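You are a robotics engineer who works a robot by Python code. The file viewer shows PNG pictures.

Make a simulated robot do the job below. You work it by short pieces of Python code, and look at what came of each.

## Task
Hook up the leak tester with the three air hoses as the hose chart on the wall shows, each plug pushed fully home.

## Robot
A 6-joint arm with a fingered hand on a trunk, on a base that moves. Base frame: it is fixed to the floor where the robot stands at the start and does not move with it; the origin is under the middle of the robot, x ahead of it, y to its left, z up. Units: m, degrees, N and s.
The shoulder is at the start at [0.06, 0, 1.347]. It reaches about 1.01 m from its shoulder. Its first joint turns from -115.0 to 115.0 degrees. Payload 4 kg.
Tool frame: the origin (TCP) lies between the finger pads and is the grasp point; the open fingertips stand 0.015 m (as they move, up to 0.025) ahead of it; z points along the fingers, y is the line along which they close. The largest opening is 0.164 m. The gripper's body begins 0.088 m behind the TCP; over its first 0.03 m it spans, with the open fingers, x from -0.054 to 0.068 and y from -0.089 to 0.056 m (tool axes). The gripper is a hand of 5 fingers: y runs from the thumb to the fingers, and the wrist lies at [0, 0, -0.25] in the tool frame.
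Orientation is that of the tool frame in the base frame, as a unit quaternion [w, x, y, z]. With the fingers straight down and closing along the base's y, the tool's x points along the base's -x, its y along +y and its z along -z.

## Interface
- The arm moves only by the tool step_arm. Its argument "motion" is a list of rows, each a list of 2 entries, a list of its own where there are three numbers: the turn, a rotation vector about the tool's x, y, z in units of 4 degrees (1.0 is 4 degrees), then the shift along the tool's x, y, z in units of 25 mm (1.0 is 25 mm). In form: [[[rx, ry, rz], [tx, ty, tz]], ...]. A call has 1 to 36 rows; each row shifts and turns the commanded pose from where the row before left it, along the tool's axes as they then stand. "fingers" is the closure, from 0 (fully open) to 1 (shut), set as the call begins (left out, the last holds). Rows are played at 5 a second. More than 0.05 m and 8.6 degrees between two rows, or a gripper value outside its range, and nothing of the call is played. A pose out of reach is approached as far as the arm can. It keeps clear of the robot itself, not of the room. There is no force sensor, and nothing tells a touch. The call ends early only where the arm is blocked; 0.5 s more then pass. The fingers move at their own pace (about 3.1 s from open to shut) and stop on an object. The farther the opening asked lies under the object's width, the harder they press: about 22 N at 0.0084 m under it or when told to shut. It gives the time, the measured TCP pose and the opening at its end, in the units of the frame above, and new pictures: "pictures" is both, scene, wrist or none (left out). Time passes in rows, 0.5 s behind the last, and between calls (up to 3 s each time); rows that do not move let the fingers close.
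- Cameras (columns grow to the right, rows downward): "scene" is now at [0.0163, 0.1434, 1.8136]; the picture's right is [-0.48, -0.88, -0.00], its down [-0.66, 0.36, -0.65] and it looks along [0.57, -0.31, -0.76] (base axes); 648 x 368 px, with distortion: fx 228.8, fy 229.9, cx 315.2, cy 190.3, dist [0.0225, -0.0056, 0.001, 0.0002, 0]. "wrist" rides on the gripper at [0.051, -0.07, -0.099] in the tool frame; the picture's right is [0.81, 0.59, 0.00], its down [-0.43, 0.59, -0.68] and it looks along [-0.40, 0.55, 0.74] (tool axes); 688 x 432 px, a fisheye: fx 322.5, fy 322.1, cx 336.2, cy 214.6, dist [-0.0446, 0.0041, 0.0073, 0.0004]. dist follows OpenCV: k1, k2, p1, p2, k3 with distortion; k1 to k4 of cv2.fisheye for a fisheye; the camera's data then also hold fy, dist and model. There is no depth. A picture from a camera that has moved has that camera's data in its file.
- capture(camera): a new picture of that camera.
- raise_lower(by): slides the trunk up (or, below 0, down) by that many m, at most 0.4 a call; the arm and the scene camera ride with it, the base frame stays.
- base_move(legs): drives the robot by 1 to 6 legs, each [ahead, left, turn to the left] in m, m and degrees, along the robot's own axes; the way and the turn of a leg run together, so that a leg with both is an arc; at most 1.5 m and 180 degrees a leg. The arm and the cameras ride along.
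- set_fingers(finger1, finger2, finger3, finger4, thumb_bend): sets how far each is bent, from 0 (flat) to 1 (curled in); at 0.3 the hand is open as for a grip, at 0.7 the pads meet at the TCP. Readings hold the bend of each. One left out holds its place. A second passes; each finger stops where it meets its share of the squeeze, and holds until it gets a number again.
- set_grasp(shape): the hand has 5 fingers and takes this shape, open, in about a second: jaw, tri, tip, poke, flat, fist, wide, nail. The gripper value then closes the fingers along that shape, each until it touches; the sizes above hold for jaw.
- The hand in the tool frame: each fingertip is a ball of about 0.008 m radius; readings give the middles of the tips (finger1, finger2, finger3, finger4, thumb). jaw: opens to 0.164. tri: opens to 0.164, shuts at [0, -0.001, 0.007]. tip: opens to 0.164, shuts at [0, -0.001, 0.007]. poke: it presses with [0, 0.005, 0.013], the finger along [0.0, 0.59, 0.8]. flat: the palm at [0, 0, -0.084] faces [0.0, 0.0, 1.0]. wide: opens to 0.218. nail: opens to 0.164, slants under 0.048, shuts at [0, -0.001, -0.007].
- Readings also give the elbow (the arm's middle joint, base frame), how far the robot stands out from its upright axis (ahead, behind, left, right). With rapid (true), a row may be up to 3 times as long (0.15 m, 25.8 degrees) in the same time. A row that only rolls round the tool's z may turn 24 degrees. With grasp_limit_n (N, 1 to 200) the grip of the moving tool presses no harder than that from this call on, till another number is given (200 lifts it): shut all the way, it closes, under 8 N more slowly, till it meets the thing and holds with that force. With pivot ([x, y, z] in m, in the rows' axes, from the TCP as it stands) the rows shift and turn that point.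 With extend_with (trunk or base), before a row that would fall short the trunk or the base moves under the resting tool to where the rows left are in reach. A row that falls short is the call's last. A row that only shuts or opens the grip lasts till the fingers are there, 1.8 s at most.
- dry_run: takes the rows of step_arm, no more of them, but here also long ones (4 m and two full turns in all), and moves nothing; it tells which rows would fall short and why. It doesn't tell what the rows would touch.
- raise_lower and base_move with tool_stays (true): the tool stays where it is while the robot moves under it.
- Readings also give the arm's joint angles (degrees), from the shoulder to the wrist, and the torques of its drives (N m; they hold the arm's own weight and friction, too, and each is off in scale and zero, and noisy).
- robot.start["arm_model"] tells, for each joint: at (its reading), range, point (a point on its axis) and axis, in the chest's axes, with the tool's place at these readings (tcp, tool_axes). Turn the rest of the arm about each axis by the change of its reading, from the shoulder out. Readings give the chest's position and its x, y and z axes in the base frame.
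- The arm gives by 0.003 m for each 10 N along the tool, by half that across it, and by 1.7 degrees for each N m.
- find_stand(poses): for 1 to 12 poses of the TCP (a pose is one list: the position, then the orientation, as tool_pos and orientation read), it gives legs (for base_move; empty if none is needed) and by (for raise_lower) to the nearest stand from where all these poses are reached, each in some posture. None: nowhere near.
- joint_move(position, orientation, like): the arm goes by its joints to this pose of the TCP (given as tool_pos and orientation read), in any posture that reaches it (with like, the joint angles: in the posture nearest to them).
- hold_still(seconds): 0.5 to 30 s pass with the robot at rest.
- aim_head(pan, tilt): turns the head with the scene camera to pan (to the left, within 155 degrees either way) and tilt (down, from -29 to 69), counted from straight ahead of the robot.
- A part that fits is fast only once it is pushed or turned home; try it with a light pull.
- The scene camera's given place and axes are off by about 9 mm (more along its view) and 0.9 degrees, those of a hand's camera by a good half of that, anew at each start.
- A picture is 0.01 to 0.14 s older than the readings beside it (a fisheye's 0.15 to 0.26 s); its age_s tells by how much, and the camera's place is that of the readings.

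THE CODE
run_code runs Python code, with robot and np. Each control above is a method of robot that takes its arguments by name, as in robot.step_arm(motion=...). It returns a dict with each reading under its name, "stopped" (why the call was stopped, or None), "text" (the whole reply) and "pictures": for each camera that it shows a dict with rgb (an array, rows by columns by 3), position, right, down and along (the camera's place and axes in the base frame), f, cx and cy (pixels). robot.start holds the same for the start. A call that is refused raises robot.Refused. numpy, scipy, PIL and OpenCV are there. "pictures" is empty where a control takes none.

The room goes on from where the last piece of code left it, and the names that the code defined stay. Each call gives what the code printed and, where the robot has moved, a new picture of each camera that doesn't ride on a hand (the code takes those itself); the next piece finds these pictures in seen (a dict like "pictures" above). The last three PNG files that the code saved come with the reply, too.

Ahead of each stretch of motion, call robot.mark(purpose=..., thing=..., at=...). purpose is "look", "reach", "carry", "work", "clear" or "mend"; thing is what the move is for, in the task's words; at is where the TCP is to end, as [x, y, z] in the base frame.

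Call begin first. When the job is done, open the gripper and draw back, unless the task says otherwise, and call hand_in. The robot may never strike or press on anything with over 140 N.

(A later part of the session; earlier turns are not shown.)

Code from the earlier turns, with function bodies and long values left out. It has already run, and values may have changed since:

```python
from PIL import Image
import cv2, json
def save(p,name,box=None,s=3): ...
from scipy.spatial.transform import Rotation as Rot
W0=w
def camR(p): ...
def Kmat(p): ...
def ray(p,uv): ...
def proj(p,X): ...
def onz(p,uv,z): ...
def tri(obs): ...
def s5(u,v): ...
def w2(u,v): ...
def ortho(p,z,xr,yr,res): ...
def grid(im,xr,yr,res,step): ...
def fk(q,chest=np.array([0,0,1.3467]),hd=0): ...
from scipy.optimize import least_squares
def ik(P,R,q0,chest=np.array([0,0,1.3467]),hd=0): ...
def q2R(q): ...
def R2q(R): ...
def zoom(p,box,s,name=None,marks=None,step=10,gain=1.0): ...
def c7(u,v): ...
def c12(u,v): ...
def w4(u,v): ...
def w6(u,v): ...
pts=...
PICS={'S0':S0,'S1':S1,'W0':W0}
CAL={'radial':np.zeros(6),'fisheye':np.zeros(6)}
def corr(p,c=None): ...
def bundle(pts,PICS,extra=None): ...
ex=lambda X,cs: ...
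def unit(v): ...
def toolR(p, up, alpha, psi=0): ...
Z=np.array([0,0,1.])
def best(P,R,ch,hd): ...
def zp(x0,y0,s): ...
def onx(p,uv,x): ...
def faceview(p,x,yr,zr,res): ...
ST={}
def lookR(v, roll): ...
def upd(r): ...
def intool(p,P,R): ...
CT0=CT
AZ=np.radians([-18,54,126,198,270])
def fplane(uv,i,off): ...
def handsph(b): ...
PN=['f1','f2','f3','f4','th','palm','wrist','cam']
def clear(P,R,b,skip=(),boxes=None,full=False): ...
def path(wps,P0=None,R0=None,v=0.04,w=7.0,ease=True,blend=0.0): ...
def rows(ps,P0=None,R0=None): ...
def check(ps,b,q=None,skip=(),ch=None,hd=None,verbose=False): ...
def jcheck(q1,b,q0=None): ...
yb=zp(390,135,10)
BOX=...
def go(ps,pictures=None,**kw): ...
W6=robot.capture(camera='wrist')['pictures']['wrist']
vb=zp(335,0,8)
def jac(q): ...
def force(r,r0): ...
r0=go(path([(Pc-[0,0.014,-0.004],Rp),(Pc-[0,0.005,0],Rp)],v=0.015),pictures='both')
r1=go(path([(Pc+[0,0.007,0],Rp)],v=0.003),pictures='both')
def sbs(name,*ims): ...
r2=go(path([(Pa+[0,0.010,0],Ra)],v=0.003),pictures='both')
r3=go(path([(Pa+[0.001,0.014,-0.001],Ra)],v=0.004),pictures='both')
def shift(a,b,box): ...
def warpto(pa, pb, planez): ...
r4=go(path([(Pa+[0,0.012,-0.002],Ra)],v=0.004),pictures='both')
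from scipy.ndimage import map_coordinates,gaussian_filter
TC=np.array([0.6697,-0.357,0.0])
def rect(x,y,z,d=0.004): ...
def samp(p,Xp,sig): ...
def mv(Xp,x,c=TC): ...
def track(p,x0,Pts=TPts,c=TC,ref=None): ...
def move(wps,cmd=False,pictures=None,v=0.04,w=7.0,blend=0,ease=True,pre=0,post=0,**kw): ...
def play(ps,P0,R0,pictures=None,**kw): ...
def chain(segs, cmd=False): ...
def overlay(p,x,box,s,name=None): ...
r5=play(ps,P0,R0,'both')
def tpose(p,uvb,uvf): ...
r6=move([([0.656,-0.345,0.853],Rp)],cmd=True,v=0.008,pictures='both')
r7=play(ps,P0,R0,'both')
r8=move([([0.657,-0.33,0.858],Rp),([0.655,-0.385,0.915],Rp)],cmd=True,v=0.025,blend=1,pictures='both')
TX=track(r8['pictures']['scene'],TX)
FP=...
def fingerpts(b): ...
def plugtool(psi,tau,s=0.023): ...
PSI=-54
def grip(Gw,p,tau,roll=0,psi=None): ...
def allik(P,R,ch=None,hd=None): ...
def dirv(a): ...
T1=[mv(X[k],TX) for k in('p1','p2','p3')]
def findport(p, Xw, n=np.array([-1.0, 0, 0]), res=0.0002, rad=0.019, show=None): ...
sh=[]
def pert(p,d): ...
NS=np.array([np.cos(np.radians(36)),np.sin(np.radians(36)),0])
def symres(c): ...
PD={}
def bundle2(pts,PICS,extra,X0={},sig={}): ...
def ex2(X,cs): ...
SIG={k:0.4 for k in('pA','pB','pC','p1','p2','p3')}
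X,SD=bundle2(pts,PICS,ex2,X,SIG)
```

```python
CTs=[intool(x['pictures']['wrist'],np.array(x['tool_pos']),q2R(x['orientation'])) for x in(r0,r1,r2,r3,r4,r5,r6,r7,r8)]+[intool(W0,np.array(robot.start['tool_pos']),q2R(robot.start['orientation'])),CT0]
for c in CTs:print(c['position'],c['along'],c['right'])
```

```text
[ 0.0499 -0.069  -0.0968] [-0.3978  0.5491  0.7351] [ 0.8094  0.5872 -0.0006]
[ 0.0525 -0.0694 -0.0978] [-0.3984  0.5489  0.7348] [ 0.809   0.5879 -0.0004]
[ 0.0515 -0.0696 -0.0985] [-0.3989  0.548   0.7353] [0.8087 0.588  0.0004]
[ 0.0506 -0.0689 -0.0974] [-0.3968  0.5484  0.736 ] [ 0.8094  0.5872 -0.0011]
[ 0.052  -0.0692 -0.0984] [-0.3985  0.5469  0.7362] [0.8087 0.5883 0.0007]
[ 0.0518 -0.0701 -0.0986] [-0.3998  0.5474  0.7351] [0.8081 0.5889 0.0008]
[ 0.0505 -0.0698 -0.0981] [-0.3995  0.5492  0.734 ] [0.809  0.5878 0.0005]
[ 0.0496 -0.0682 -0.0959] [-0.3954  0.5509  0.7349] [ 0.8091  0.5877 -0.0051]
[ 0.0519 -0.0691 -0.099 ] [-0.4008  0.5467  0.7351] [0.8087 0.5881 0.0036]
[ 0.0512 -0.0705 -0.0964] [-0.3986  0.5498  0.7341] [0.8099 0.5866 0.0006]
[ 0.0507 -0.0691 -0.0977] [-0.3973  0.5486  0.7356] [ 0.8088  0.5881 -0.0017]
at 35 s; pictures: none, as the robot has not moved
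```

```python
ZT=0.800
CT0=dict(CT0);CT0['position']=np.mean([c['position'] for c in CTs],0);Rm=Rot.from_matrix([camR(c) for c in CTs]).mean().as_matrix();CT0['right'],CT0['down'],CT0['along']=Rm.T
def setboxes(TX):
    BOX['table']=([0.478,-0.79,0.76],[0.98,0.025,ZT]);BOX['hbase']=([0.8015,-0.717,ZT],[0.957,-0.332,0.889]);ST['TX']=np.array(TX)
    BOX['tlow']=([0.596,-0.471,ZT],[0.743,-0.243,0.890]);BOX['tup']=([0.630,-0.467,0.89],[0.743,-0.246,0.958]);BOX['tank']=([0.662,-0.457,0.958],[0.725,-0.256,1.022])
setboxes(TX)
def clear(P,R,b,skip=(),full=False):
    S=handsph(b);C0=S[:,:3]@R.T+P;out={};x=ST['TX']
    Ct=(C0-TC-[x[0]/1000,x[1]/1000,0])@Rot.from_euler('z',x[2],degrees=True).as_matrix()+TC
    for n,(lo,hi) in BOX.items():
        if n in skip:continue
        C=Ct if n in('tlow','tup','tank') else C0
        d=np.maximum(np.array(lo)-C,C-np.array(hi));dd=np.linalg.norm(np.maximum(d,0),axis=1)+np.minimum(d.max(1),0)-S[:,3]
        k=dd.argmin();out[n]=(round(float(dd[k]),4),PN[int(S[k,4])])
    if full:return {k:v for k,v in out.items() if v[0]<0.03}
    n=min(out,key=lambda k:out[k][0]);return out[n][0],n,out[n][1]
TAU=43
Gw=X['w2']-0.009*dirv(51);Pg,Rg=grip(Gw,dirv(51),TAU);Ppre=Pg+np.array([0,0,0.045])-0.02*dirv(51)
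print(Ppre,allik(Ppre,Rg),allik(Pg,Rg))
q,e=ik(Ppre,Rg,[27,90,0,55,49,59,5],ST['ch'],ST['hd'])
for t in np.linspace(0,1,11):
    p,rr,_=fk(ST['q']+(q-ST['q'])*t,ST['ch'],ST['hd']);print(p,rr[:,2],clear(p,rr,[.5]*5))
print(clear(Pg,Rg,[.655,.62,1,.62,.655],full=True))
for n,G,p in[('B',X['pB']-[.024,0,0],dirv(0)),('A',X['pA']-[.024,0,0],dirv(0)),('A0',X['pA']-[.06,0,0],dirv(0)),('T2',mv(X['p2'],TX)-0.024*dirv(-6),dirv(-6))]:print(n,clear(*grip(G,p,TAU),[.655,.65,1,.65,.655],full=True))
```

```text
[ 0.675  -0.5542  0.8629] [array([30., 83.,  0., 60., 48., 61.,  5.])] [array([28., 90.,  0., 54., 50., 60.,  5.])]
[ 0.6573 -0.3857  0.9164] [ 0.4712  0.6775 -0.5648] (0.0582, 'tup', 'f3')
[ 0.7062 -0.4698  0.8921] [ 0.6467  0.3972 -0.6511] (0.0441, 'table', 'f1')
[ 0.7228 -0.5588  0.8743] [ 0.6947  0.0968 -0.7127] (0.0274, 'table', 'f1')
[ 0.7087 -0.6368  0.8589] [ 0.6221 -0.1601 -0.7664] (0.0132, 'table', 'f1')
[ 0.6732 -0.6906  0.8426] [ 0.4657 -0.3211 -0.8247] (-0.0009, 'table', 'f1')
[ 0.6303 -0.7131  0.8249] [ 0.2819 -0.3577 -0.8903] (-0.0141, 'table', 'f1')
[ 0.5953 -0.7045  0.8081] [ 0.1315 -0.2708 -0.9536] (-0.0234, 'table', 'f1')
[ 0.5802 -0.6719  0.7973] [ 0.063  -0.0889 -0.994 ] (-0.0251, 'table', 'th')
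[ 0.591  -0.6273  0.7992] [ 0.0998  0.1401 -0.9851] (-0.0251, 'table', 'f3')
[ 0.6257 -0.5841  0.8199] [ 0.2341  0.3621 -0.9022] (-0.0175, 'table', 'f3')
[ 0.675  -0.5542  0.8629] [ 0.4292  0.53   -0.7314] (0.0142, 'table', 'f3')
{'table': (-0.0006, 'f4')}
B {'hbase': (0.0009, 'f1')}
A {'tlow': (0.014, 'f4'), 'tup': (0.0182, 'f4'), 'hbase': (0.0006, 'f1')}
A0 {'tlow': (0.0134, 'f4'), 'tup': (0.0213, 'f4')}
T2 {'tlow': (0.0001, 'th')}
at 35 s; pictures: none, as the robot has not moved
```

```python
def jpath(q1,b,n=15,q0=None,verbose=False):
    q0=ST['q'] if q0 is None else q0;w=(9,)
    for t in np.linspace(0,1,n):
        p,rr,_=fk(q0+(q1-q0)*t,ST['ch'],ST['hd']);c=clear(p,rr,b)
        if verbose:print(p,c)
        if c[0]<w[0]:w=c+(p,)
    return w
for dz,db in[(0.12,0.03),(0.16,0.03),(0.19,0.03)]:
    Ppre=Pg+np.array([0,0,dz])-db*dirv(51);q,e=ik(Ppre,Rg,[27,90,0,55,49,59,5],ST['ch'],ST['hd']);print(Ppre,q.round(0),round(e,1),jpath(q,[.5]*5))
```

```text
[ 0.6687 -0.562   0.9379] [30. 73.  0. 69. 47. 63.  6.] 0.0 (0.0205, 'table', 'f1', array([ 0.598 , -0.7151,  0.8547]))
[ 0.6687 -0.562   0.9779] [30. 67.  0. 73. 47. 64.  7.] 0.0 (0.0422, 'table', 'f1', array([ 0.6252, -0.7203,  0.8816]))
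[ 0.6687 -0.562   1.0079] [30. 64.  0. 75. 46. 65.  8.] 0.0 (0.0461, 'hbase', 'f4', array([ 0.7211, -0.5767,  0.9007]))
at 35 s; pictures: none, as the robot has not moved
```

```python
Ppre=Pg+np.array([0,0,0.16])-0.03*dirv(51);q,e=ik(Ppre,Rg,[27,90,0,55,49,59,5],ST['ch'],ST['hd'])
robot.mark(purpose='reach',thing='plug of the white hose',at=Pg.tolist())
robot.set_fingers(finger1=0.5,finger2=0.55,finger3=0.55,finger4=0.55,thumb_bend=0.5)
r=upd(robot.joint_move(position=Ppre.tolist(),orientation=R2q(Rg),like=q.tolist()));print(r['text'])
W7=robot.capture(camera='wrist')['pictures']['wrist'];PICS['W7']=W7
zoom(W7,(0,0,688,432),2,'a.png',step=50,marks=proj(corr(W7),np.array([X[k] for k in('pA','pB','pC','w1','w2','y1','y2','hFRb','hFRt')])));None
```

```text
time: 41.9
tool_pos: [0.6692, -0.5624, 0.9779]
orientation: [-0.291, 0.931, -0.026, 0.22]
gripper_width: 0.0429
shape: fingers
bend: [0.5, 0.55, 0.55, 0.55, 0.5]
fingertips: [[0.0473, -0.0148, 0.0059], [0.0228, 0.0326, 0.0069], [-0.0227, 0.0309, 0.0059], [-0.0371, -0.0117, 0.0072], [-0.0001, -0.0486, 0.0073]]
joint angles: [30.4, 67.4, 0.0, 72.5, 46.4, 64.3, 7.3]
joint torques: [0.61, -27.27, -0.34, -7.57, 0.74, 0.8, -0.2]
elbow: [0.3989, -0.4551, 1.4465]
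trunk travel left (down, up): [-0.875, 0.115]
robot x, y, heading: [0.1528, -0.151, -25.3]
stands out: [0.712, 0.327, 0.315, 0.384]
chest position: [0.1526, -0.1509, 1.3462]
chest axes: [[0.9049, -0.4256, -0.002], [0.4256, 0.9049, 0.0004], [0.0016, -0.0012, 1.0]]
head pan, tilt: [-12.1, 54.0]
at 42 s; pictures: scene, a.png
```

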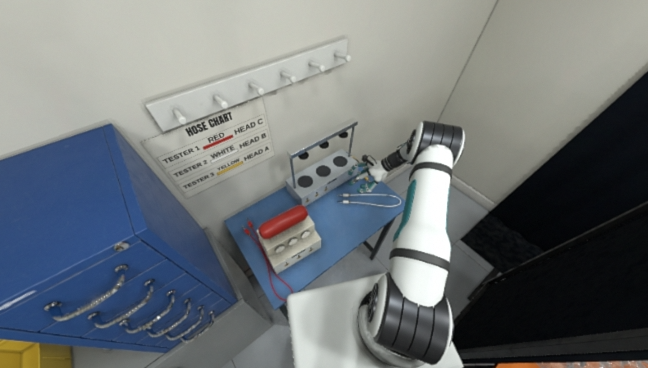

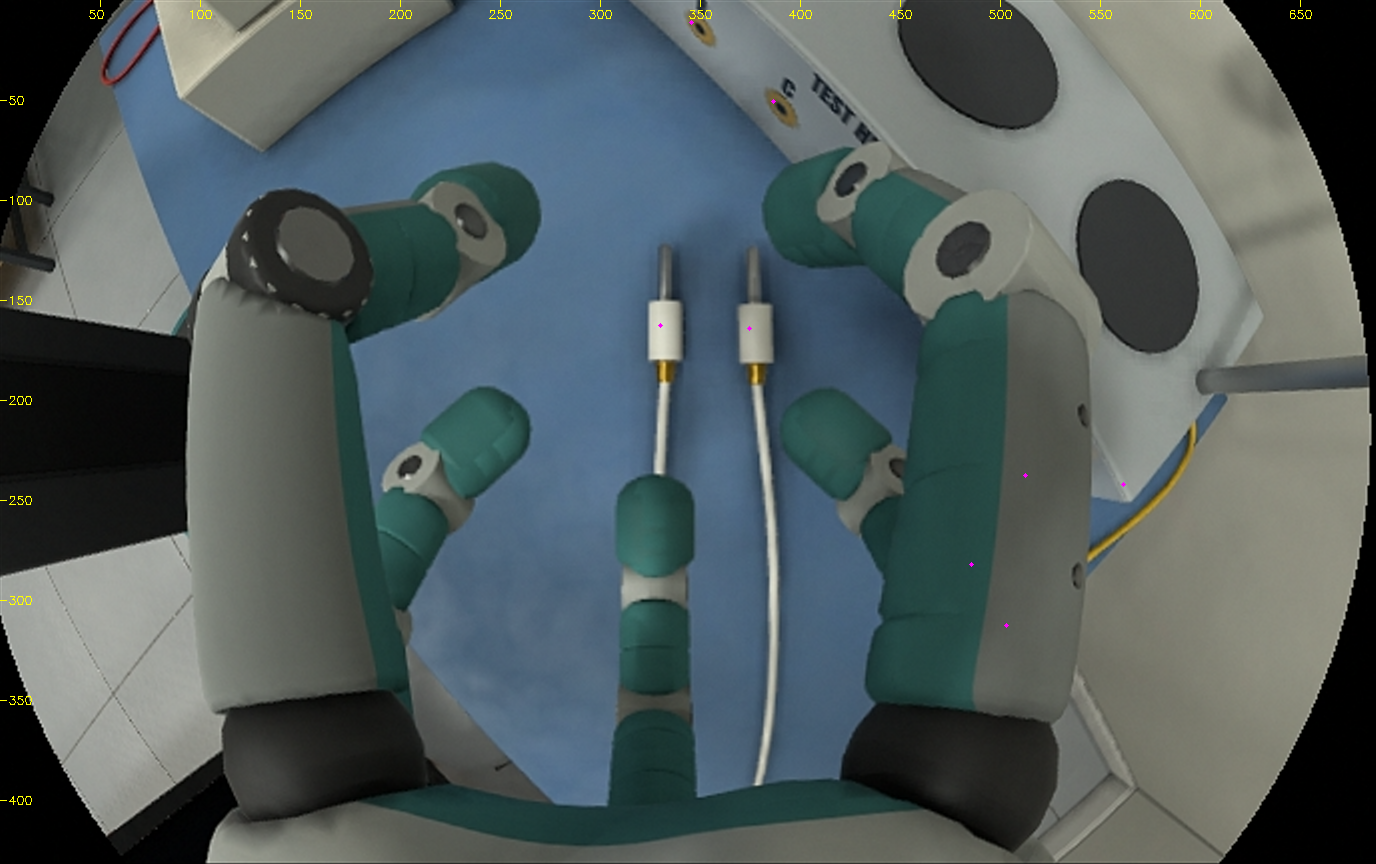

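```python
def plugfit(p,x0,z=None,col='white',show=None):
    # find the plug lying on the table: ortho picture along the guessed axis, edges of the body
    pass
sbs('b.png',zoom(W7,(315,115,395,200),10),zoom(W7,(335,0,410,70),10))
robot.mark(purpose='reach',thing='plug of the white hose',at=Pg.tolist())
upd(robot.set_fingers(finger1=0.58,finger2=0.61,finger3=1.0,finger4=0.61,thumb_bend=0.58))
Gw=0.5*(onz(corr(W7),w2(666,359),ZT+.009)+onz(corr(W7),w2(665,301),ZT+.009))-0.009*dirv(51);print(Gw)
Pg,Rg=grip(Gw,dirv(51),TAU)
ps,P0,R0=chain([([(Pg+[0,0,0.03],Rg)],dict(v=0.016))]);check(ps,[.58,.61,.8,.61,.58])
r=play(ps,P0,R0,'wrist');print(r['fingertips']);W8=r['pictures']['wrist'];PICS['W8']=W8
zoom(W8,(190,20,470,300),4,'a.png',step=20);None
```

```text
[ 0.6888 -0.5411  0.809 ]
n 10 ikerr 0.0 dq 2 qend [28. 86.  0. 58. 49. 60.  5.] clear (0.0289, 'table', 'f2', 9)
t 45.5 stop None P [ 0.6896 -0.5424  0.8472] err mm [ 1.3 -0.7 -0.7] deg [ 0.1 -0.1  0.1] q [27.8 85.8  0.  57.9 49.6 60.6  5. ] 
   tq [0.53, -28.55, -0.18, -6.83, 0.68, 0.66, -0.21] bend [0.57, 0.61, 1.0, 0.61, 0.57] w 0.0261
[[0.0329, -0.0119, 0.0054], [0.0163, 0.0212, 0.0066], [0.012, -0.017, -0.0464], [-0.0266, -0.0077, 0.0069], [0.0001, -0.0352, 0.0071]]
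at 46 s; pictures: scene, b.png, a.png
```

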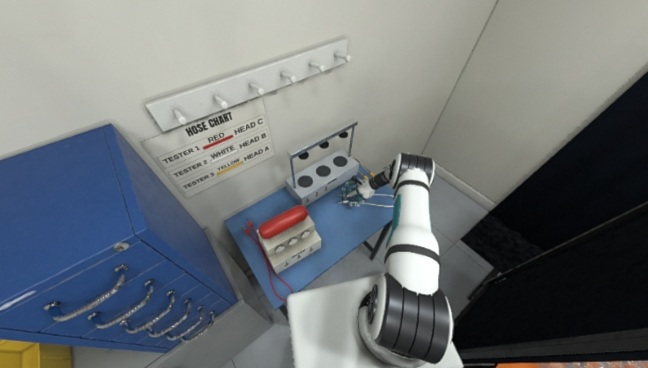

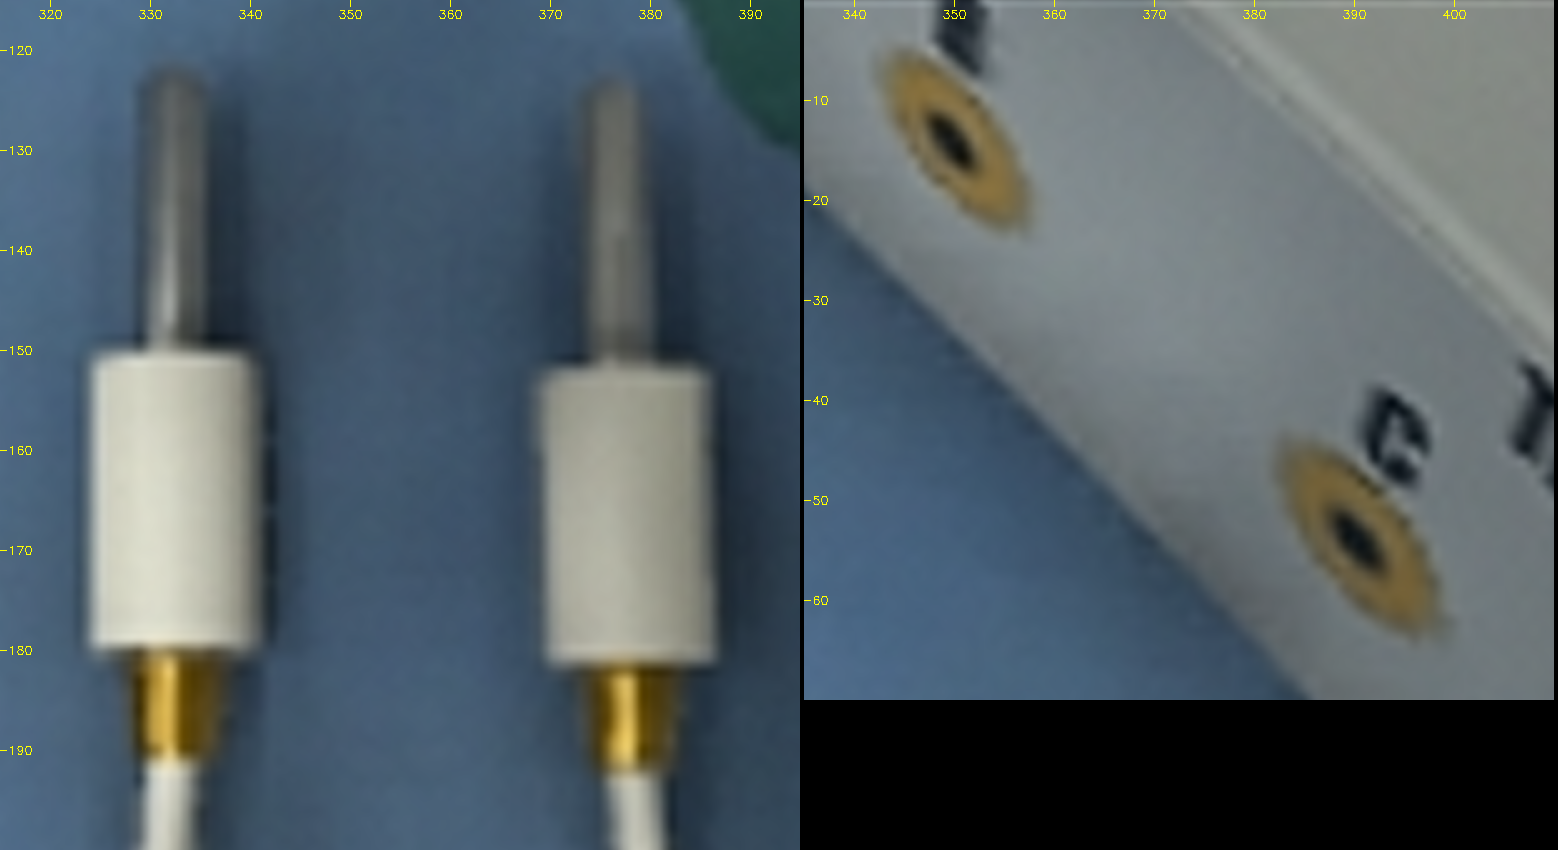

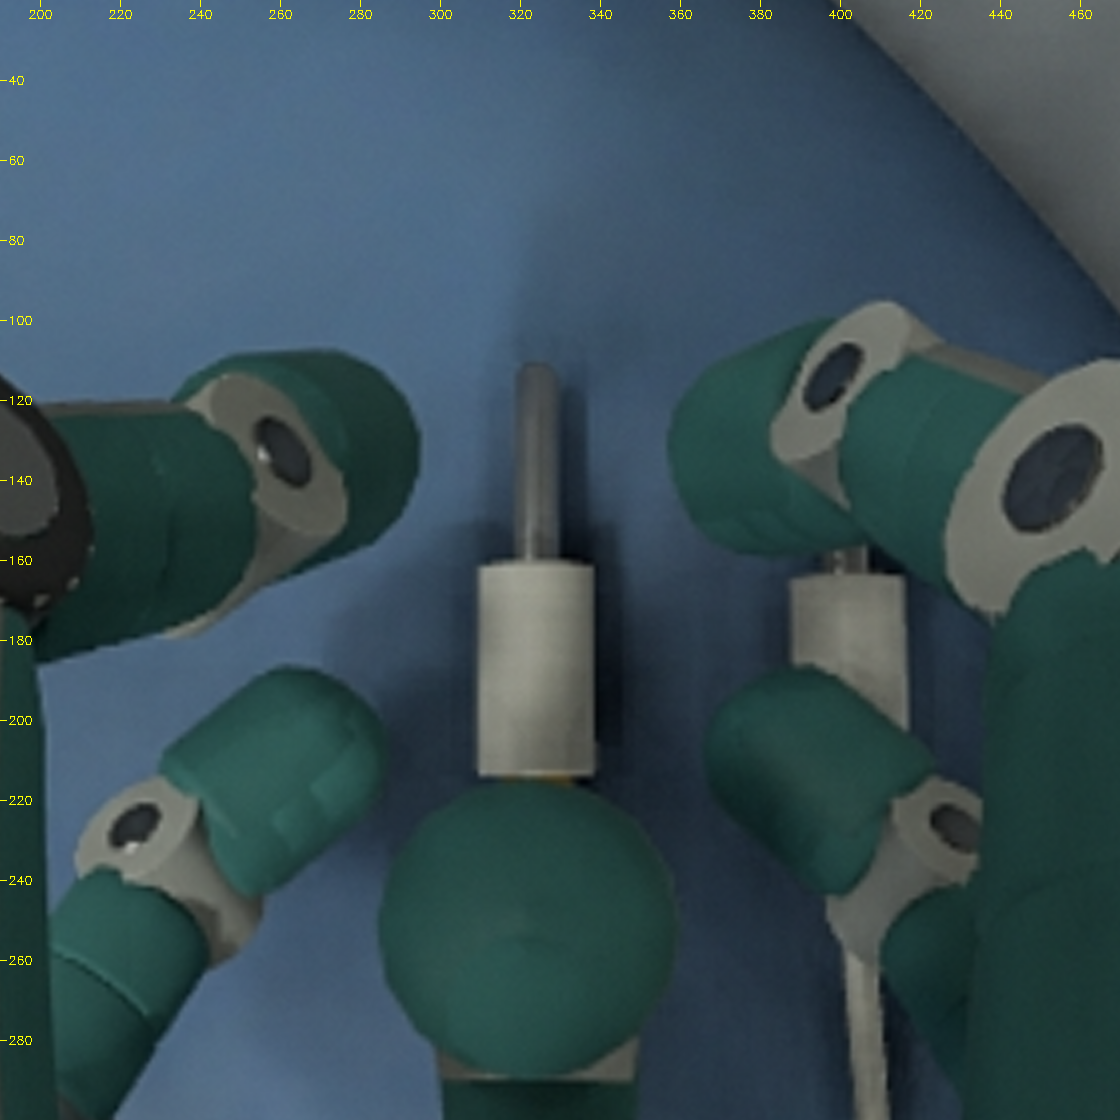

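```python
pts['w2']+=[('W7',(332.65,165.2)),('W8',(324.1,187.5))];pts['w1']+=[('W7',(377.7,166.6))]
pts['w2tip']=[('W7',(332.3,121.7)),('W8',(324.2,110.3)),('W3',yb(205,728)),('W5',vb(215,275))]
for k in('pB','pC'):
    uv,Xc,rr=findport(W7,X[k]);pts[k].append(('W7',tuple(uv)));print(Xc,rr)
pts['hFRb']+=[('W7',w2(1129,502))];pts['hFRt']+=[('W7',w2(1188,400))][:0]
pts['padB']+=[('W7',w2(979,57))][:0];pts['padC']+=[('W7',w2(1138,266))]
def ex2(X,cs):
    zt=X['FL'][2];r=list(ex(X,cs))+[(X[k][2]-zt-.008)/.0004 for k in('w1','w2','w2tip')]+[(X[k][2]-zt)/.0015 for k in('tBRb','tFRb')]
    r+=[(X[a][2]-X[b][2])/.0002 for a,b in[('pA','pB'),('pB','pC'),('p1','p2'),('p2','p3')]]+list((X['pA']+X['pC']-2*X['pB'])/.0002)+list((X['p1']+X['p3']-2*X['p2'])/.0002)
    return np.array(r)
X,SD=bundle2(pts,PICS,ex2,X,SIG)
for k in('FL','pA','pB','pC','p1','p2','p3','w1','w2','w2tip','tBRb','tFLb','y1','y2'):print(k,X[k],(SD[k]*1000).round(1))
za_=X['w2'][2];W=corr(pert(W8,PD['W8']))
F8={n:onz(W,uv,za_) for n,uv in dict(tip=(324.2,110.3),fl=(309.6,161.5),fr=(338.5,161.5),rl=(309.6,213.6),rr=(338.6,213.6),nl=(319,135),nr=(329.6,135)).items()}
d=lambda a,b:round(float(np.linalg.norm(a-b)),4)
fc=(F8['fl']+F8['fr'])/2;rc=(F8['rl']+F8['rr'])/2
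print('dia',d(F8['fl'],F8['fr']),'len',d(fc,rc),'nip',d(fc,F8['tip']),'nipdia',d(F8['nl'],F8['nr']),fc,rc,np.degrees(np.arctan2(*(F8['tip']-rc)[1::-1])))
print({k:(np.degrees(v[:3]).round(2),(v[3:]*1000).round(1)) for k,v in PD.items()})
```

```text
[ 0.8019 -0.4278  0.8405] 0.010354742106992212
[ 0.8016 -0.4873  0.8403] 0.01031460041863312
scene [ 1.21 -0.53  0.31] [-1.2  2.   1.1] wrist [-0.65  0.47 -0.23] [ 2.6 -0.4 -4.1] sd [0.12 0.09 0.09] [0.3 1.2 1. ] rms 1.25 sym [ 0.2 -0.1  0.3  0.3  0.5  0. ]
FL [0.4817 0.0231 0.8007] [2.  2.3 1.1]
pA [ 0.8031 -0.3628  0.8395] [1.  1.4 0.9]
pB [ 0.8027 -0.4235  0.8395] [0.9 1.  0.9]
pC [ 0.8023 -0.4841  0.8395] [1.  0.8 0.9]
p1 [ 0.5977 -0.298   0.8393] [1.4 1.1 1.6]
p2 [ 0.5969 -0.3581  0.8393] [1.3 1.  1.6]
p3 [ 0.5962 -0.4183  0.8394] [1.4 1.1 1.6]
w1 [ 0.727  -0.56    0.8087] [1.  0.9 1.2]
w2 [ 0.6943 -0.5322  0.8087] [0.8 0.8 1.1]
w2tip [ 0.7213 -0.4979  0.8088] [0.9 0.9 1.2]
tBRb [ 0.7431 -0.4722  0.8012] [1.2 1.9 1.6]
tFLb [ 0.5987 -0.2465  0.8012] [1.8 1.8 1.5]
y1 [ 0.7448 -0.7298  0.8098] [2.7 2.7 1.5]
y2 [ 0.7425 -0.776   0.8099] [2.8 2.9 1.5]
dia 0.0157 len 0.0283 nip 0.0294 nipdia 0.0058 [ 0.7028 -0.5209  0.8087] [ 0.6852 -0.543   0.8087] 51.49596666682782
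{'R0': (array([ 0.06, -0.08, -0.02]), array([ 0.3, -0.2,  0.7])), 'R1': (array([ 0.04, -0.02,  0.04]), array([-1.7,  0.4,  0.3])), 'R5': (array([-0.02,  0.01, -0.09]), array([ 1. , -0.4, -0.2])), 'S0': (array([-0.01, -0.05, -0.01]), array([ 0.,  0., -0.])), 'S1': (array([ 0.04, -0.01,  0.01]), array([-0.,  0., -0.])), 'S2': (array([-0.01, -0.02, -0.  ]), array([-0., -0.,  0.])), 'W0': (array([ 0.02, -0.01, -0.07]), array([-0. , -0. ,  0.2])), 'W1': (array([ 0.04, -0.06,  0.03]), array([0.1, 0.1, 0. ])), 'W3': (array([-0.09,  0.03,  0.06]), array([-0.1, -0.3, -0.3])), 'W5': (array([-0.04,  0.12,  0.05]), array([-0.6,  0.3, -0.2])), 'W6': (array([-0.04,  0.04,  0.01]), array([-0.1, -0. , -0.2])), 'W7': (array([0.12, 0.04, 0.14]), array([-0.2,  0.5, -0.1])), 'W8': (array([-0.01, -0.02, -0.02]), array([ 0.6, -0.3,  0. ]))}
at 46 s; pictures: none, as the robot has not moved
```

```python
ZT=0.8007;ZA=ZT+0.008
def camT(p,P=None,R=None):
    P=ST['P'] if P is None else P;R=ST['R'] if R is None else R
    q=dict(p);q['position']=P+R@CT0['position']
    for k in('right','down','along'):q[k]=R@CT0[k]
    return corr(q)
def plugtool(psi,tau,s=0.023):
    e=np.array([np.cos(np.radians(psi)),np.sin(np.radians(psi)),0]);t=np.radians(tau)
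    return -0.0051*e+0.0068*Z,np.cos(t)*e+np.sin(t)*Z
W=camT(W8);rc=onz(W,(324.1,213.6),ZA);tp=onz(W,(324.2,110.3),ZA);pd=unit(tp-rc);print(rc,pd)
Gw=rc+0.0055*pd+[0,0,0.0006];Pg,Rg=grip(Gw,pd,TAU)
robot.mark(purpose='reach',thing='plug of the white hose',at=Pg.tolist())
r=move([(Pg,Rg)],v=0.009,pictures='wrist');print(r['fingertips']);W9=r['pictures']['wrist']
print(np.array(r['fingertips'])@ST['R'].T+ST['P'])
zoom(W9,(190,20,470,300),4,'a.png',step=20,marks=proj(corr(CT0),np.array(r['fingertips'])),gain=1.3);None
```

```text
[ 0.6859 -0.544   0.8087] [0.6215 0.7834 0.    ]
t 47.0 stop None P [ 0.6873 -0.5396  0.8184] err mm [-1.5  0.8  0.6] deg [ 0.1 -0.2  0.1] q [27.8 90.4  0.  53.1 49.2 60.9  4.9] 
   tq [-0.01, -26.85, -0.38, -6.03, 0.36, 0.53, -0.17] bend [0.57, 0.61, 1.0, 0.61, 0.57] w 0.0261
[[0.0329, -0.0119, 0.0054], [0.0158, 0.0208, 0.0058], [0.012, -0.017, -0.0464], [-0.0255, -0.0091, 0.0059], [0.0001, -0.0352, 0.0071]]
[[ 0.7181 -0.5323  0.8343]
 [ 0.706  -0.5563  0.809 ]
 [ 0.6767 -0.5524  0.8665]
 [ 0.666  -0.5247  0.8088]
 [ 0.6871 -0.5067  0.8327]]
at 47 s; pictures: scene, a.png
```

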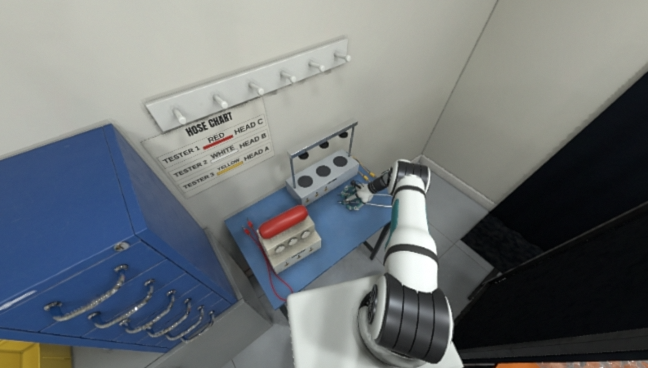

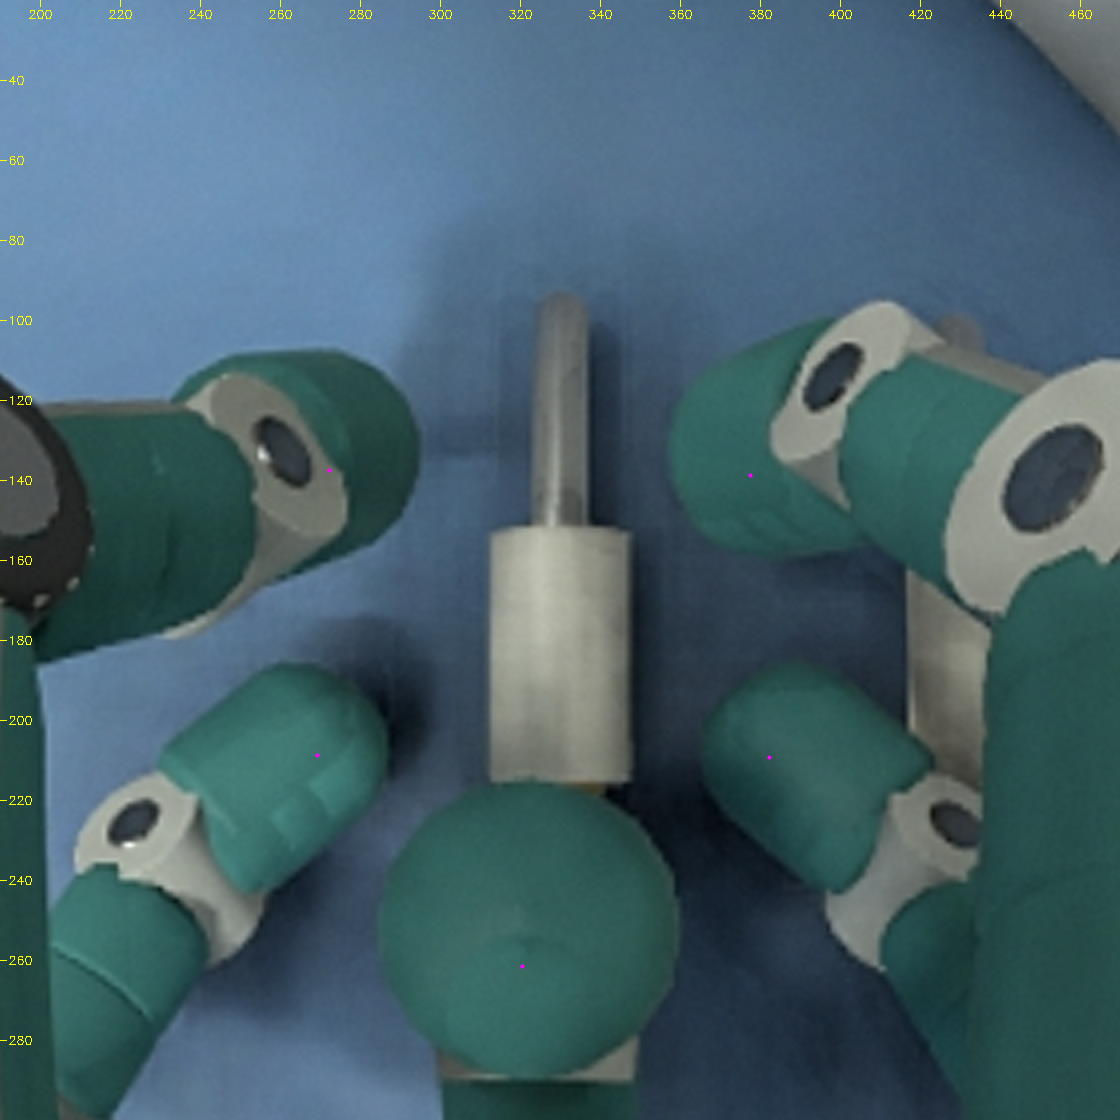

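```python
r=upd(robot.set_fingers(finger2=0.78,finger4=0.78));print(r['bend'],r['fingertips'],r['tool_pos'],r['joint torques'])
ft=np.array(r['fingertips']);print(np.linalg.norm(ft[1]-ft[3]))
W10=robot.capture(camera='wrist')['pictures']['wrist']
zoom(W10,(230,60,430,260),5,'a.png',step=20,marks=proj(corr(CT0),ft),gain=1.3);None
```

```text
[0.57, 0.63, 1.0, 0.72, 0.57] [[0.0329, -0.0119, 0.0054], [0.0119, 0.0153, 0.0087], [0.012, -0.017, -0.0464], [-0.005, -0.0036, 0.0012], [0.0001, -0.0352, 0.0071]] [0.687, -0.5394, 0.8185] [-0.09, -26.56, -0.3, -7.01, 0.53, 0.46, -0.14]
0.02643993192124367
at 48 s; pictures: scene, a.png
```

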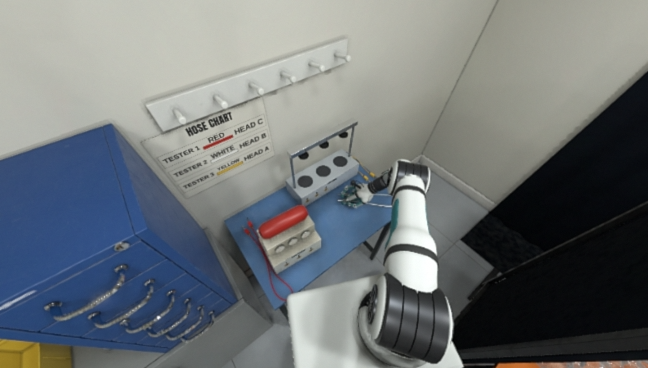

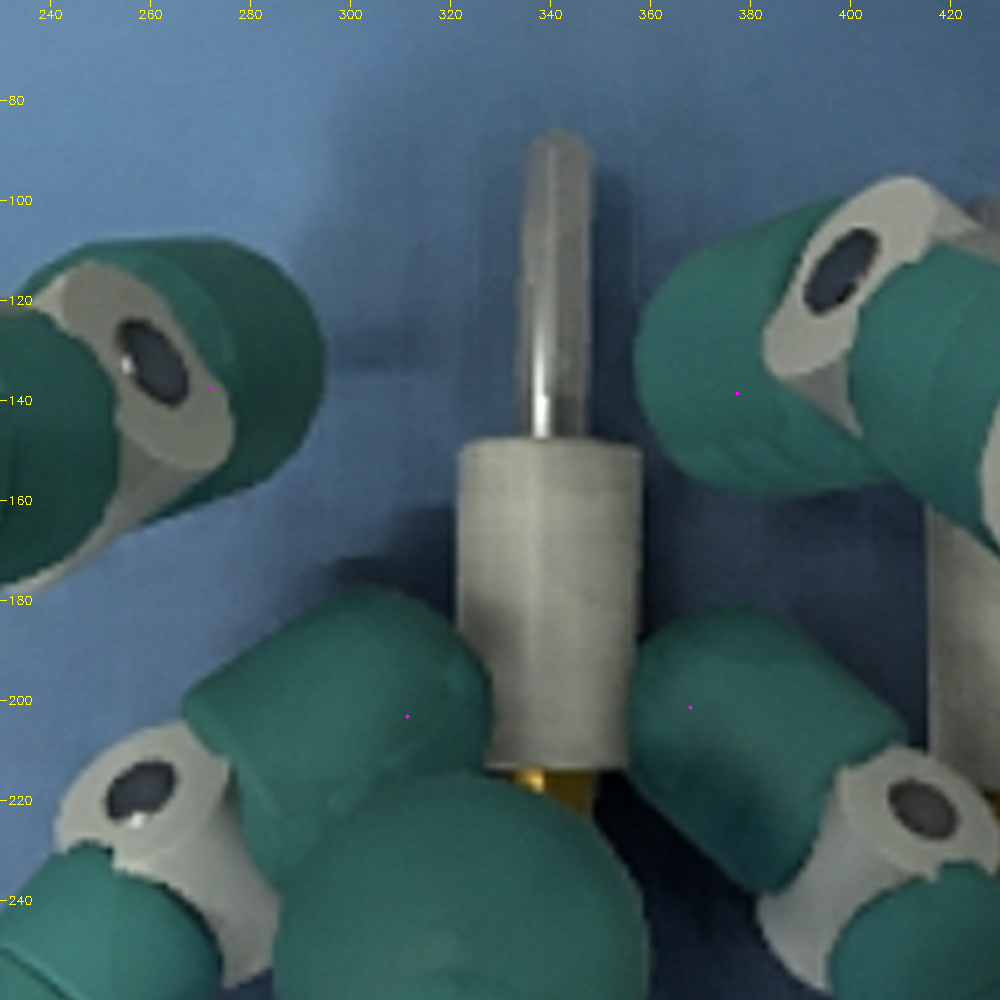

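```python
def pf(r,tau=None):
    tau=np.radians(TAU if tau is None else tau);ft=np.array(r['fingertips']);e=np.array([np.cos(np.radians(PSI)),np.sin(np.radians(PSI)),0]);G,p=plugtool(PSI,np.degrees(tau));u=np.sin(tau)*e-np.cos(tau)*Z
    o=(ft-G)@np.array([p,NS,u]).T*1000;print('bend',r['bend'],'sep',round(np.linalg.norm(ft[1]-ft[3])*1000,1),'| f,l,u mm: f2',o[1].round(1),'f4',o[3].round(1),'f1',o[0].round(1),'th',o[4].round(1));return o
robot.mark(purpose='mend',thing='plug of the white hose (centre the pinch)',at=ST['P'].tolist())
r=upd(robot.set_fingers(finger4=0.675));pf(r)
W11=robot.capture(camera='wrist')['pictures']['wrist']
zoom(W11,(230,60,430,260),5,'a.png',step=20,marks=proj(corr(CT0),np.array(r['fingertips'])),gain=1.3);None
```

```text
bend [0.57, 0.64, 1.0, 0.68, 0.57] sep 35.9 | f,l,u mm: f2 [ 1.3 20.1 -0.4] f4 [ -0.6 -15.5   4. ] f1 [24.  19.6 24.3] th [ 24.8 -20.6  22.7]
at 49 s; pictures: scene, a.png
```

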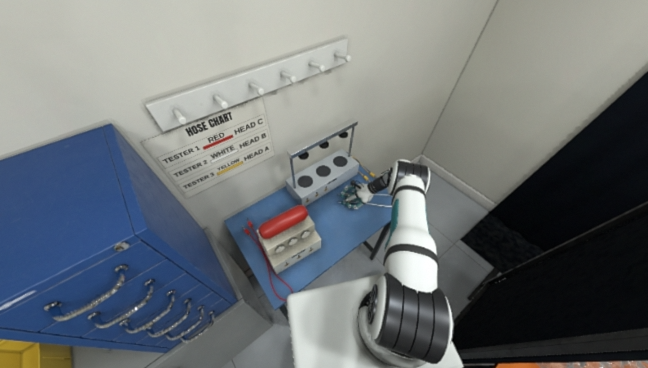

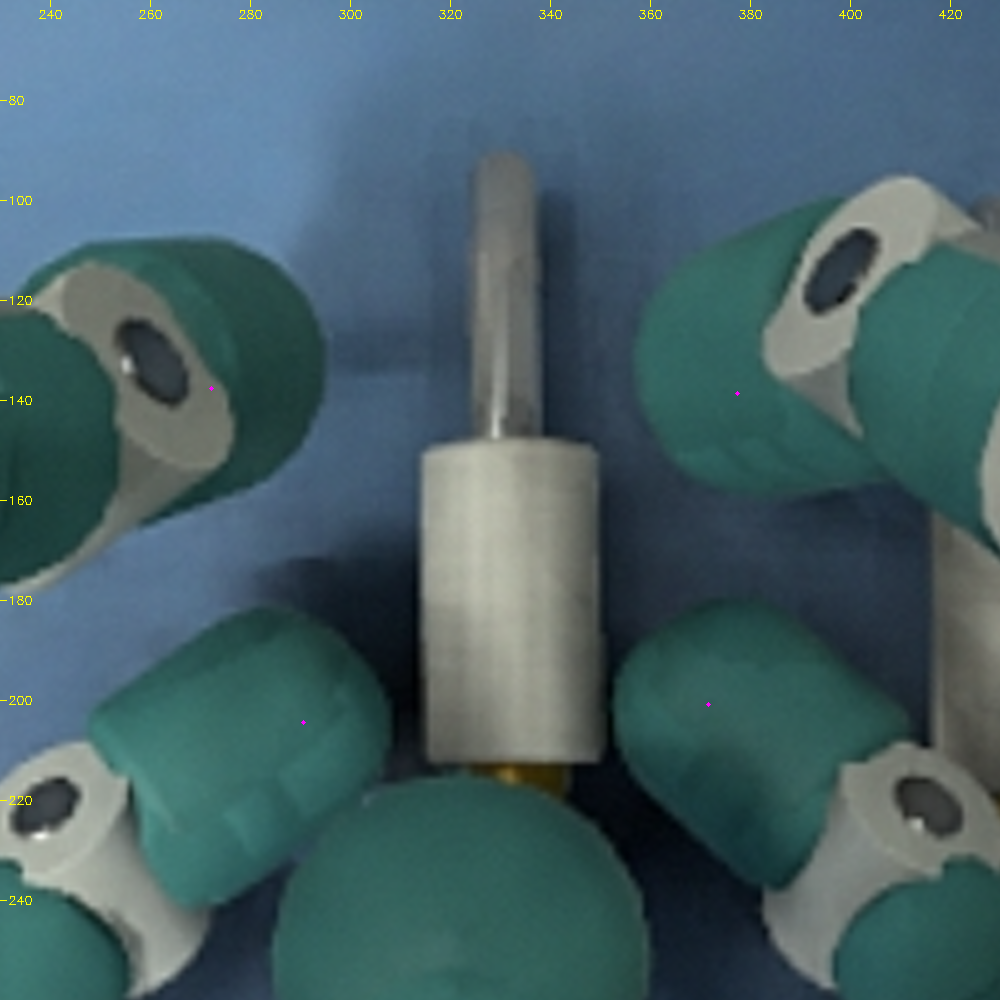

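```python
robot.mark(purpose='reach',thing='plug of the white hose',at=ST['P'].tolist())
r=upd(robot.set_fingers(finger2=0.70,finger4=0.70));pf(r);print(r['tool_pos'],r['joint torques'])
W12=robot.capture(camera='wrist')['pictures']['wrist']
zoom(W12,(230,60,430,260),5,'a.png',step=20,marks=proj(corr(CT0),np.array(r['fingertips'])),gain=1.3);None
```

```text
bend [0.57, 0.64, 1.0, 0.68, 0.57] sep 26.3 | f,l,u mm: f2 [ 3.1 14.9 -3.2] f4 [  1.8 -11.1   0.7] f1 [24.  19.6 24.3] th [ 24.8 -20.6  22.7]
[0.687, -0.54, 0.821] [-1.1, -24.23, -0.19, -5.78, 0.3, 0.02, -0.12]
at 51 s; pictures: scene, a.png
```

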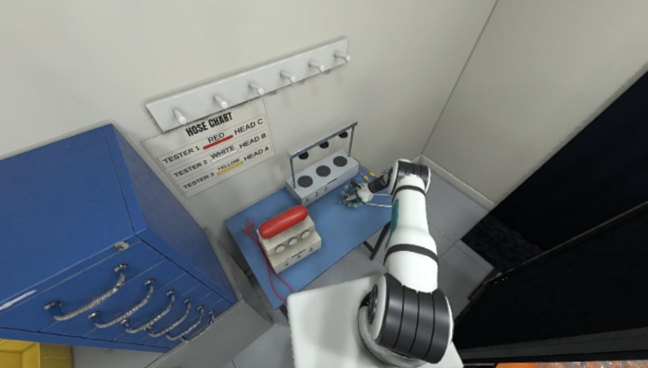

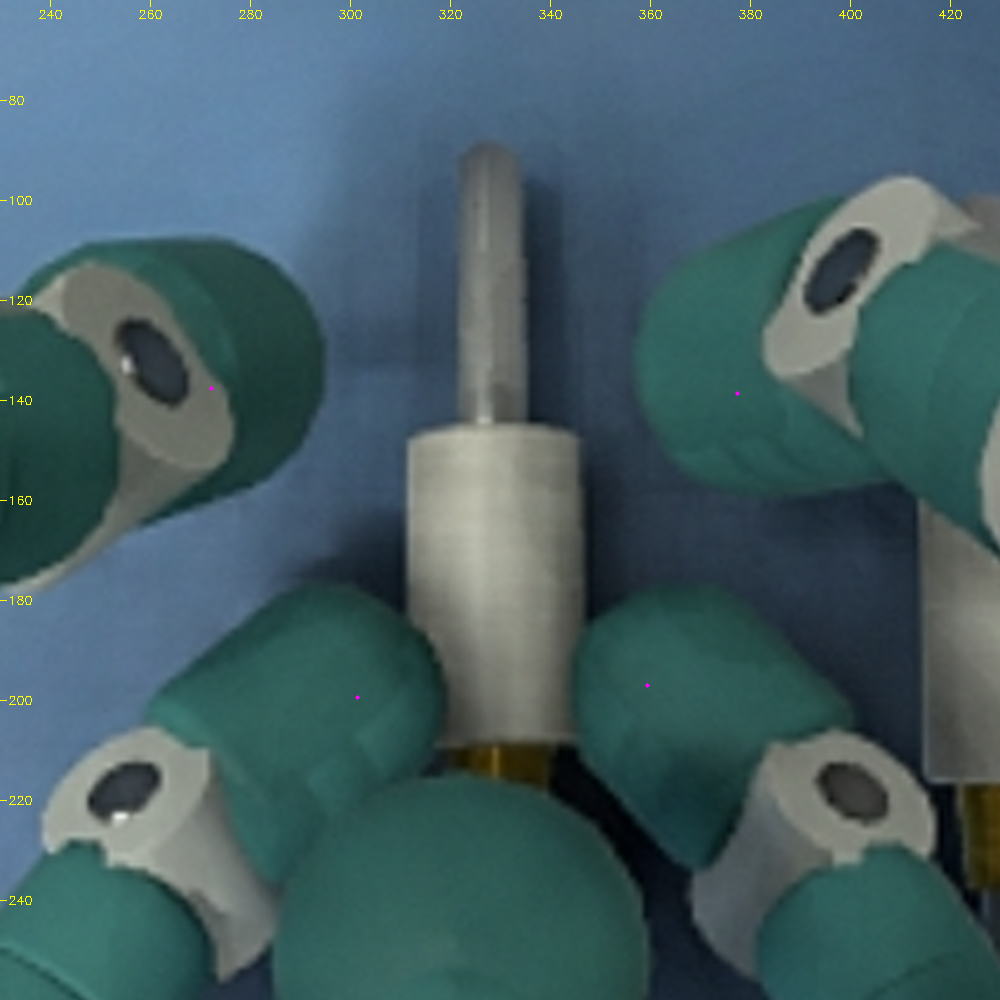

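```python
P12,R12=ST['P'].copy(),ST['R'].copy()
robot.mark(purpose='carry',thing='plug of the white hose to head B',at=[0.73,-0.4235,0.848])
r=move([(ST['Pc']+[0,0,0.04],ST['Rc'])],cmd=True,v=0.012,pictures='wrist');pf(r);W13=r['pictures']['wrist']
sbs('a.png',zoom(W12,(270,60,390,240),6,step=20,gain=1.3),zoom(W13,(270,60,390,240),6,step=20,gain=1.3))
```

```text
t 51.8 stop None P [ 0.6876 -0.5392  0.8579] err mm [-1.2  1.2  0.1] deg [ 0.  -0.1  0.1] q [27.7 83.6  0.  60.6 49.5 60.4  4.4] 
   tq [0.23, -27.29, -0.37, -7.02, 0.48, 0.81, -0.14] bend [0.57, 0.68, 1.0, 0.7, 0.57] w 0.026
bend [0.57, 0.68, 1.0, 0.7, 0.57] sep 15.3 | f,l,u mm: f2 [-0.1  7.8 -1.2] f4 [ 2.3 -6.9  1.8] f1 [24.  19.6 24.3] th [ 24.8 -20.6  22.7]
at 52 s; pictures: scene, a.png
```

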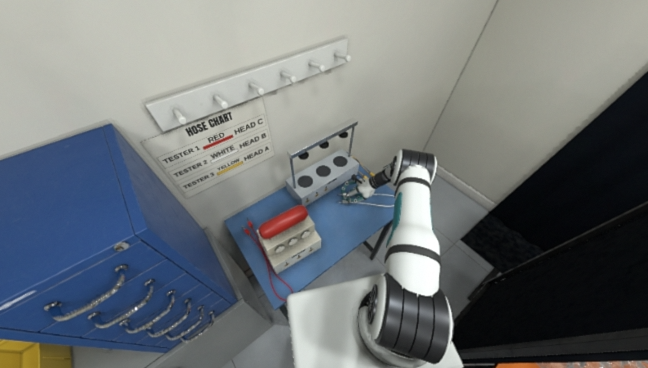

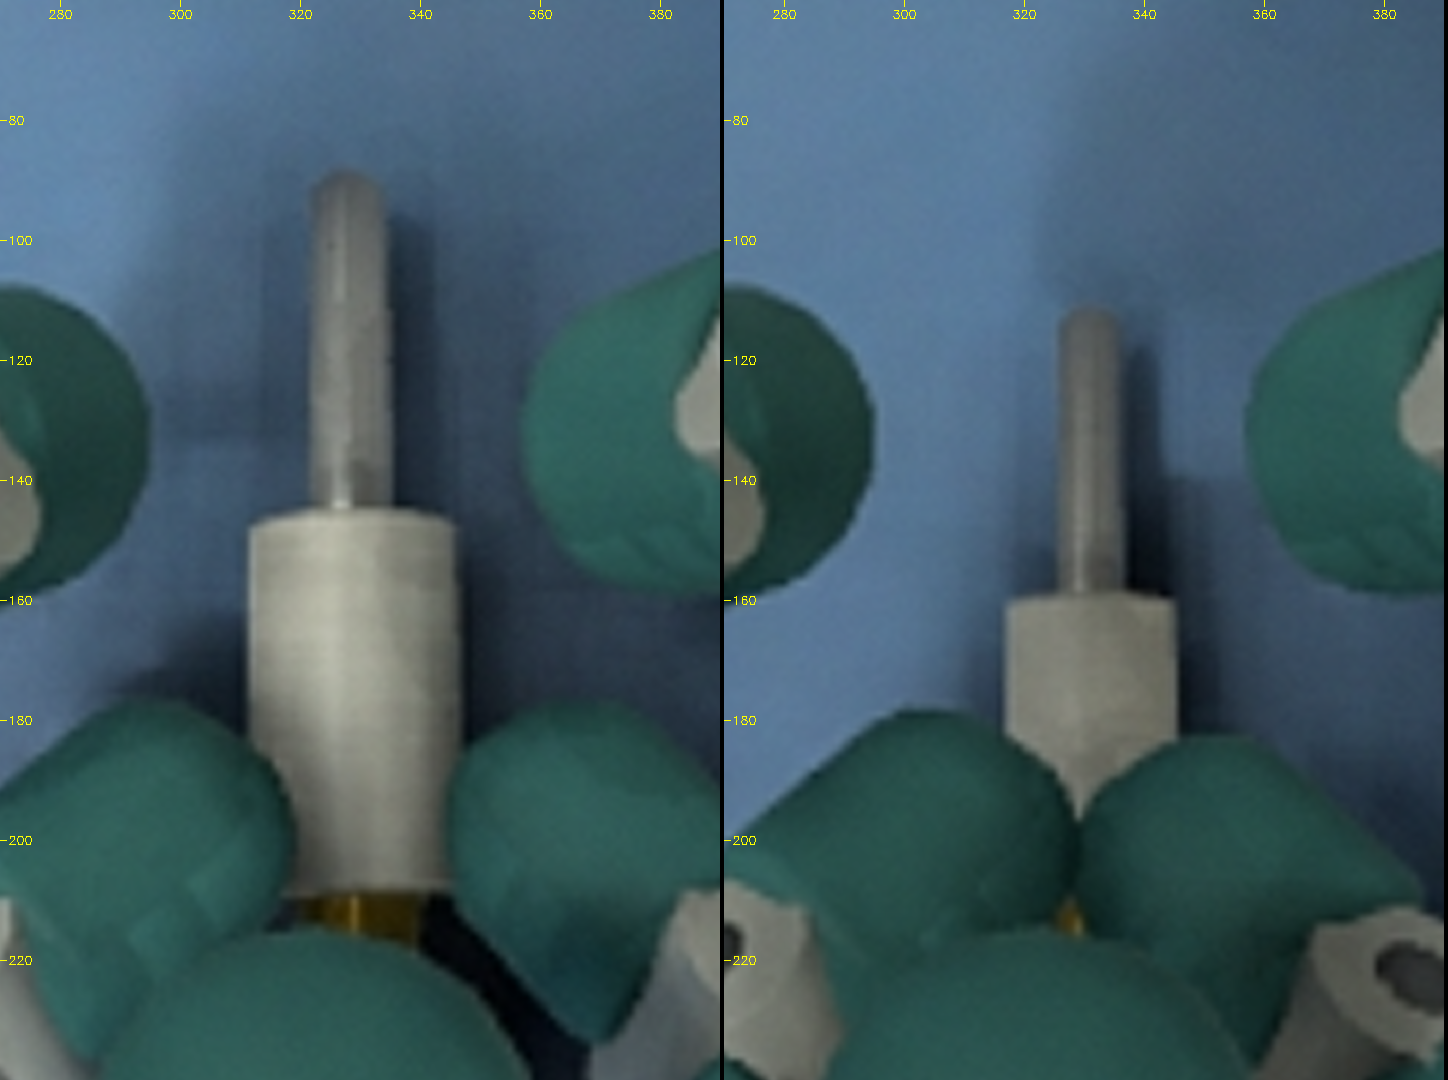

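```python
def edges(p,v0,v1,uc,half=30):
    im=np.asarray(p['rgb']).astype(float)[v0:v1].mean(0);s=(im[:,0]-im[:,2]*0.9);g=np.gradient(s);out=[]
    for lo,hi,sg in((uc-half,uc,1),(uc,uc+half,-1)):
        k=lo+np.argmax(sg*g[lo:hi]);w=np.clip(sg*g[k-2:k+3],0,None);out.append((w*np.arange(k-2,k+3)).sum()/w.sum())
    return out
for n,p,v,uc in[('W7',W7,(156,174),332),('W8',W8,(166,180),324),('W9',W9,(158,174),330),('W10',W10,(154,170),340),('W11',W11,(154,170),332),('W12',W12,(152,170),329),('W13',W13,(163,177),331)]:
    e=edges(p,*v,uc,22 if n!='W7' else 14);pc=corr(p);a=[ray(pc,(x,np.mean(v)))[1] for x in e];ang=np.arccos(a[0]@a[1]);dn=-(a[0]+a[1])[2]/2
    print(n,np.round(e,2),'camz',round(pc['position'][2],4),'1/(2sin)',round(dn/(2*np.sin(ang/2)),3),'dia if axis at .8087',round((pc['position'][2]-ZA)/dn*2*np.sin(ang/2)*1000,2))
W=camT(W13);print('tip',onz(W,(330.8,111),ZA),'front',onz(W,(331.3,160.3),ZA),'was',tp,rc)
zoom(W13,(130,60,530,340),3,'a.png',step=20,gain=1.3);None
```

```text
W7 [324.11 340.95] camz 1.1117 1/(2sin) 18.99 dia if axis at .8087 15.96
W8 [309.63 338.1 ] camz 0.9814 1/(2sin) 11.242 dia if axis at .8087 15.36
W9 [312.65 347.21] camz 0.9545 1/(2sin) 9.245 dia if axis at .8087 15.77
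W10 [321.81 357.8 ] camz 0.9546 1/(2sin) 8.863 dia if axis at .8087 16.46
W11 [314.22 349.13] camz 0.9541 1/(2sin) 9.138 dia if axis at .8087 15.91
W12 [311.34 346.09] camz 0.9553 1/(2sin) 9.175 dia if axis at .8087 15.98
W13 [317.04 345.12] camz 0.9919 1/(2sin) 11.397 dia if axis at .8087 16.07
tip [ 0.7241 -0.4952  0.8087] front [ 0.7058 -0.5191  0.8087] was [ 0.7218 -0.4988  0.8087] [ 0.6859 -0.544   0.8087]
at 52 s; pictures: a.png
```

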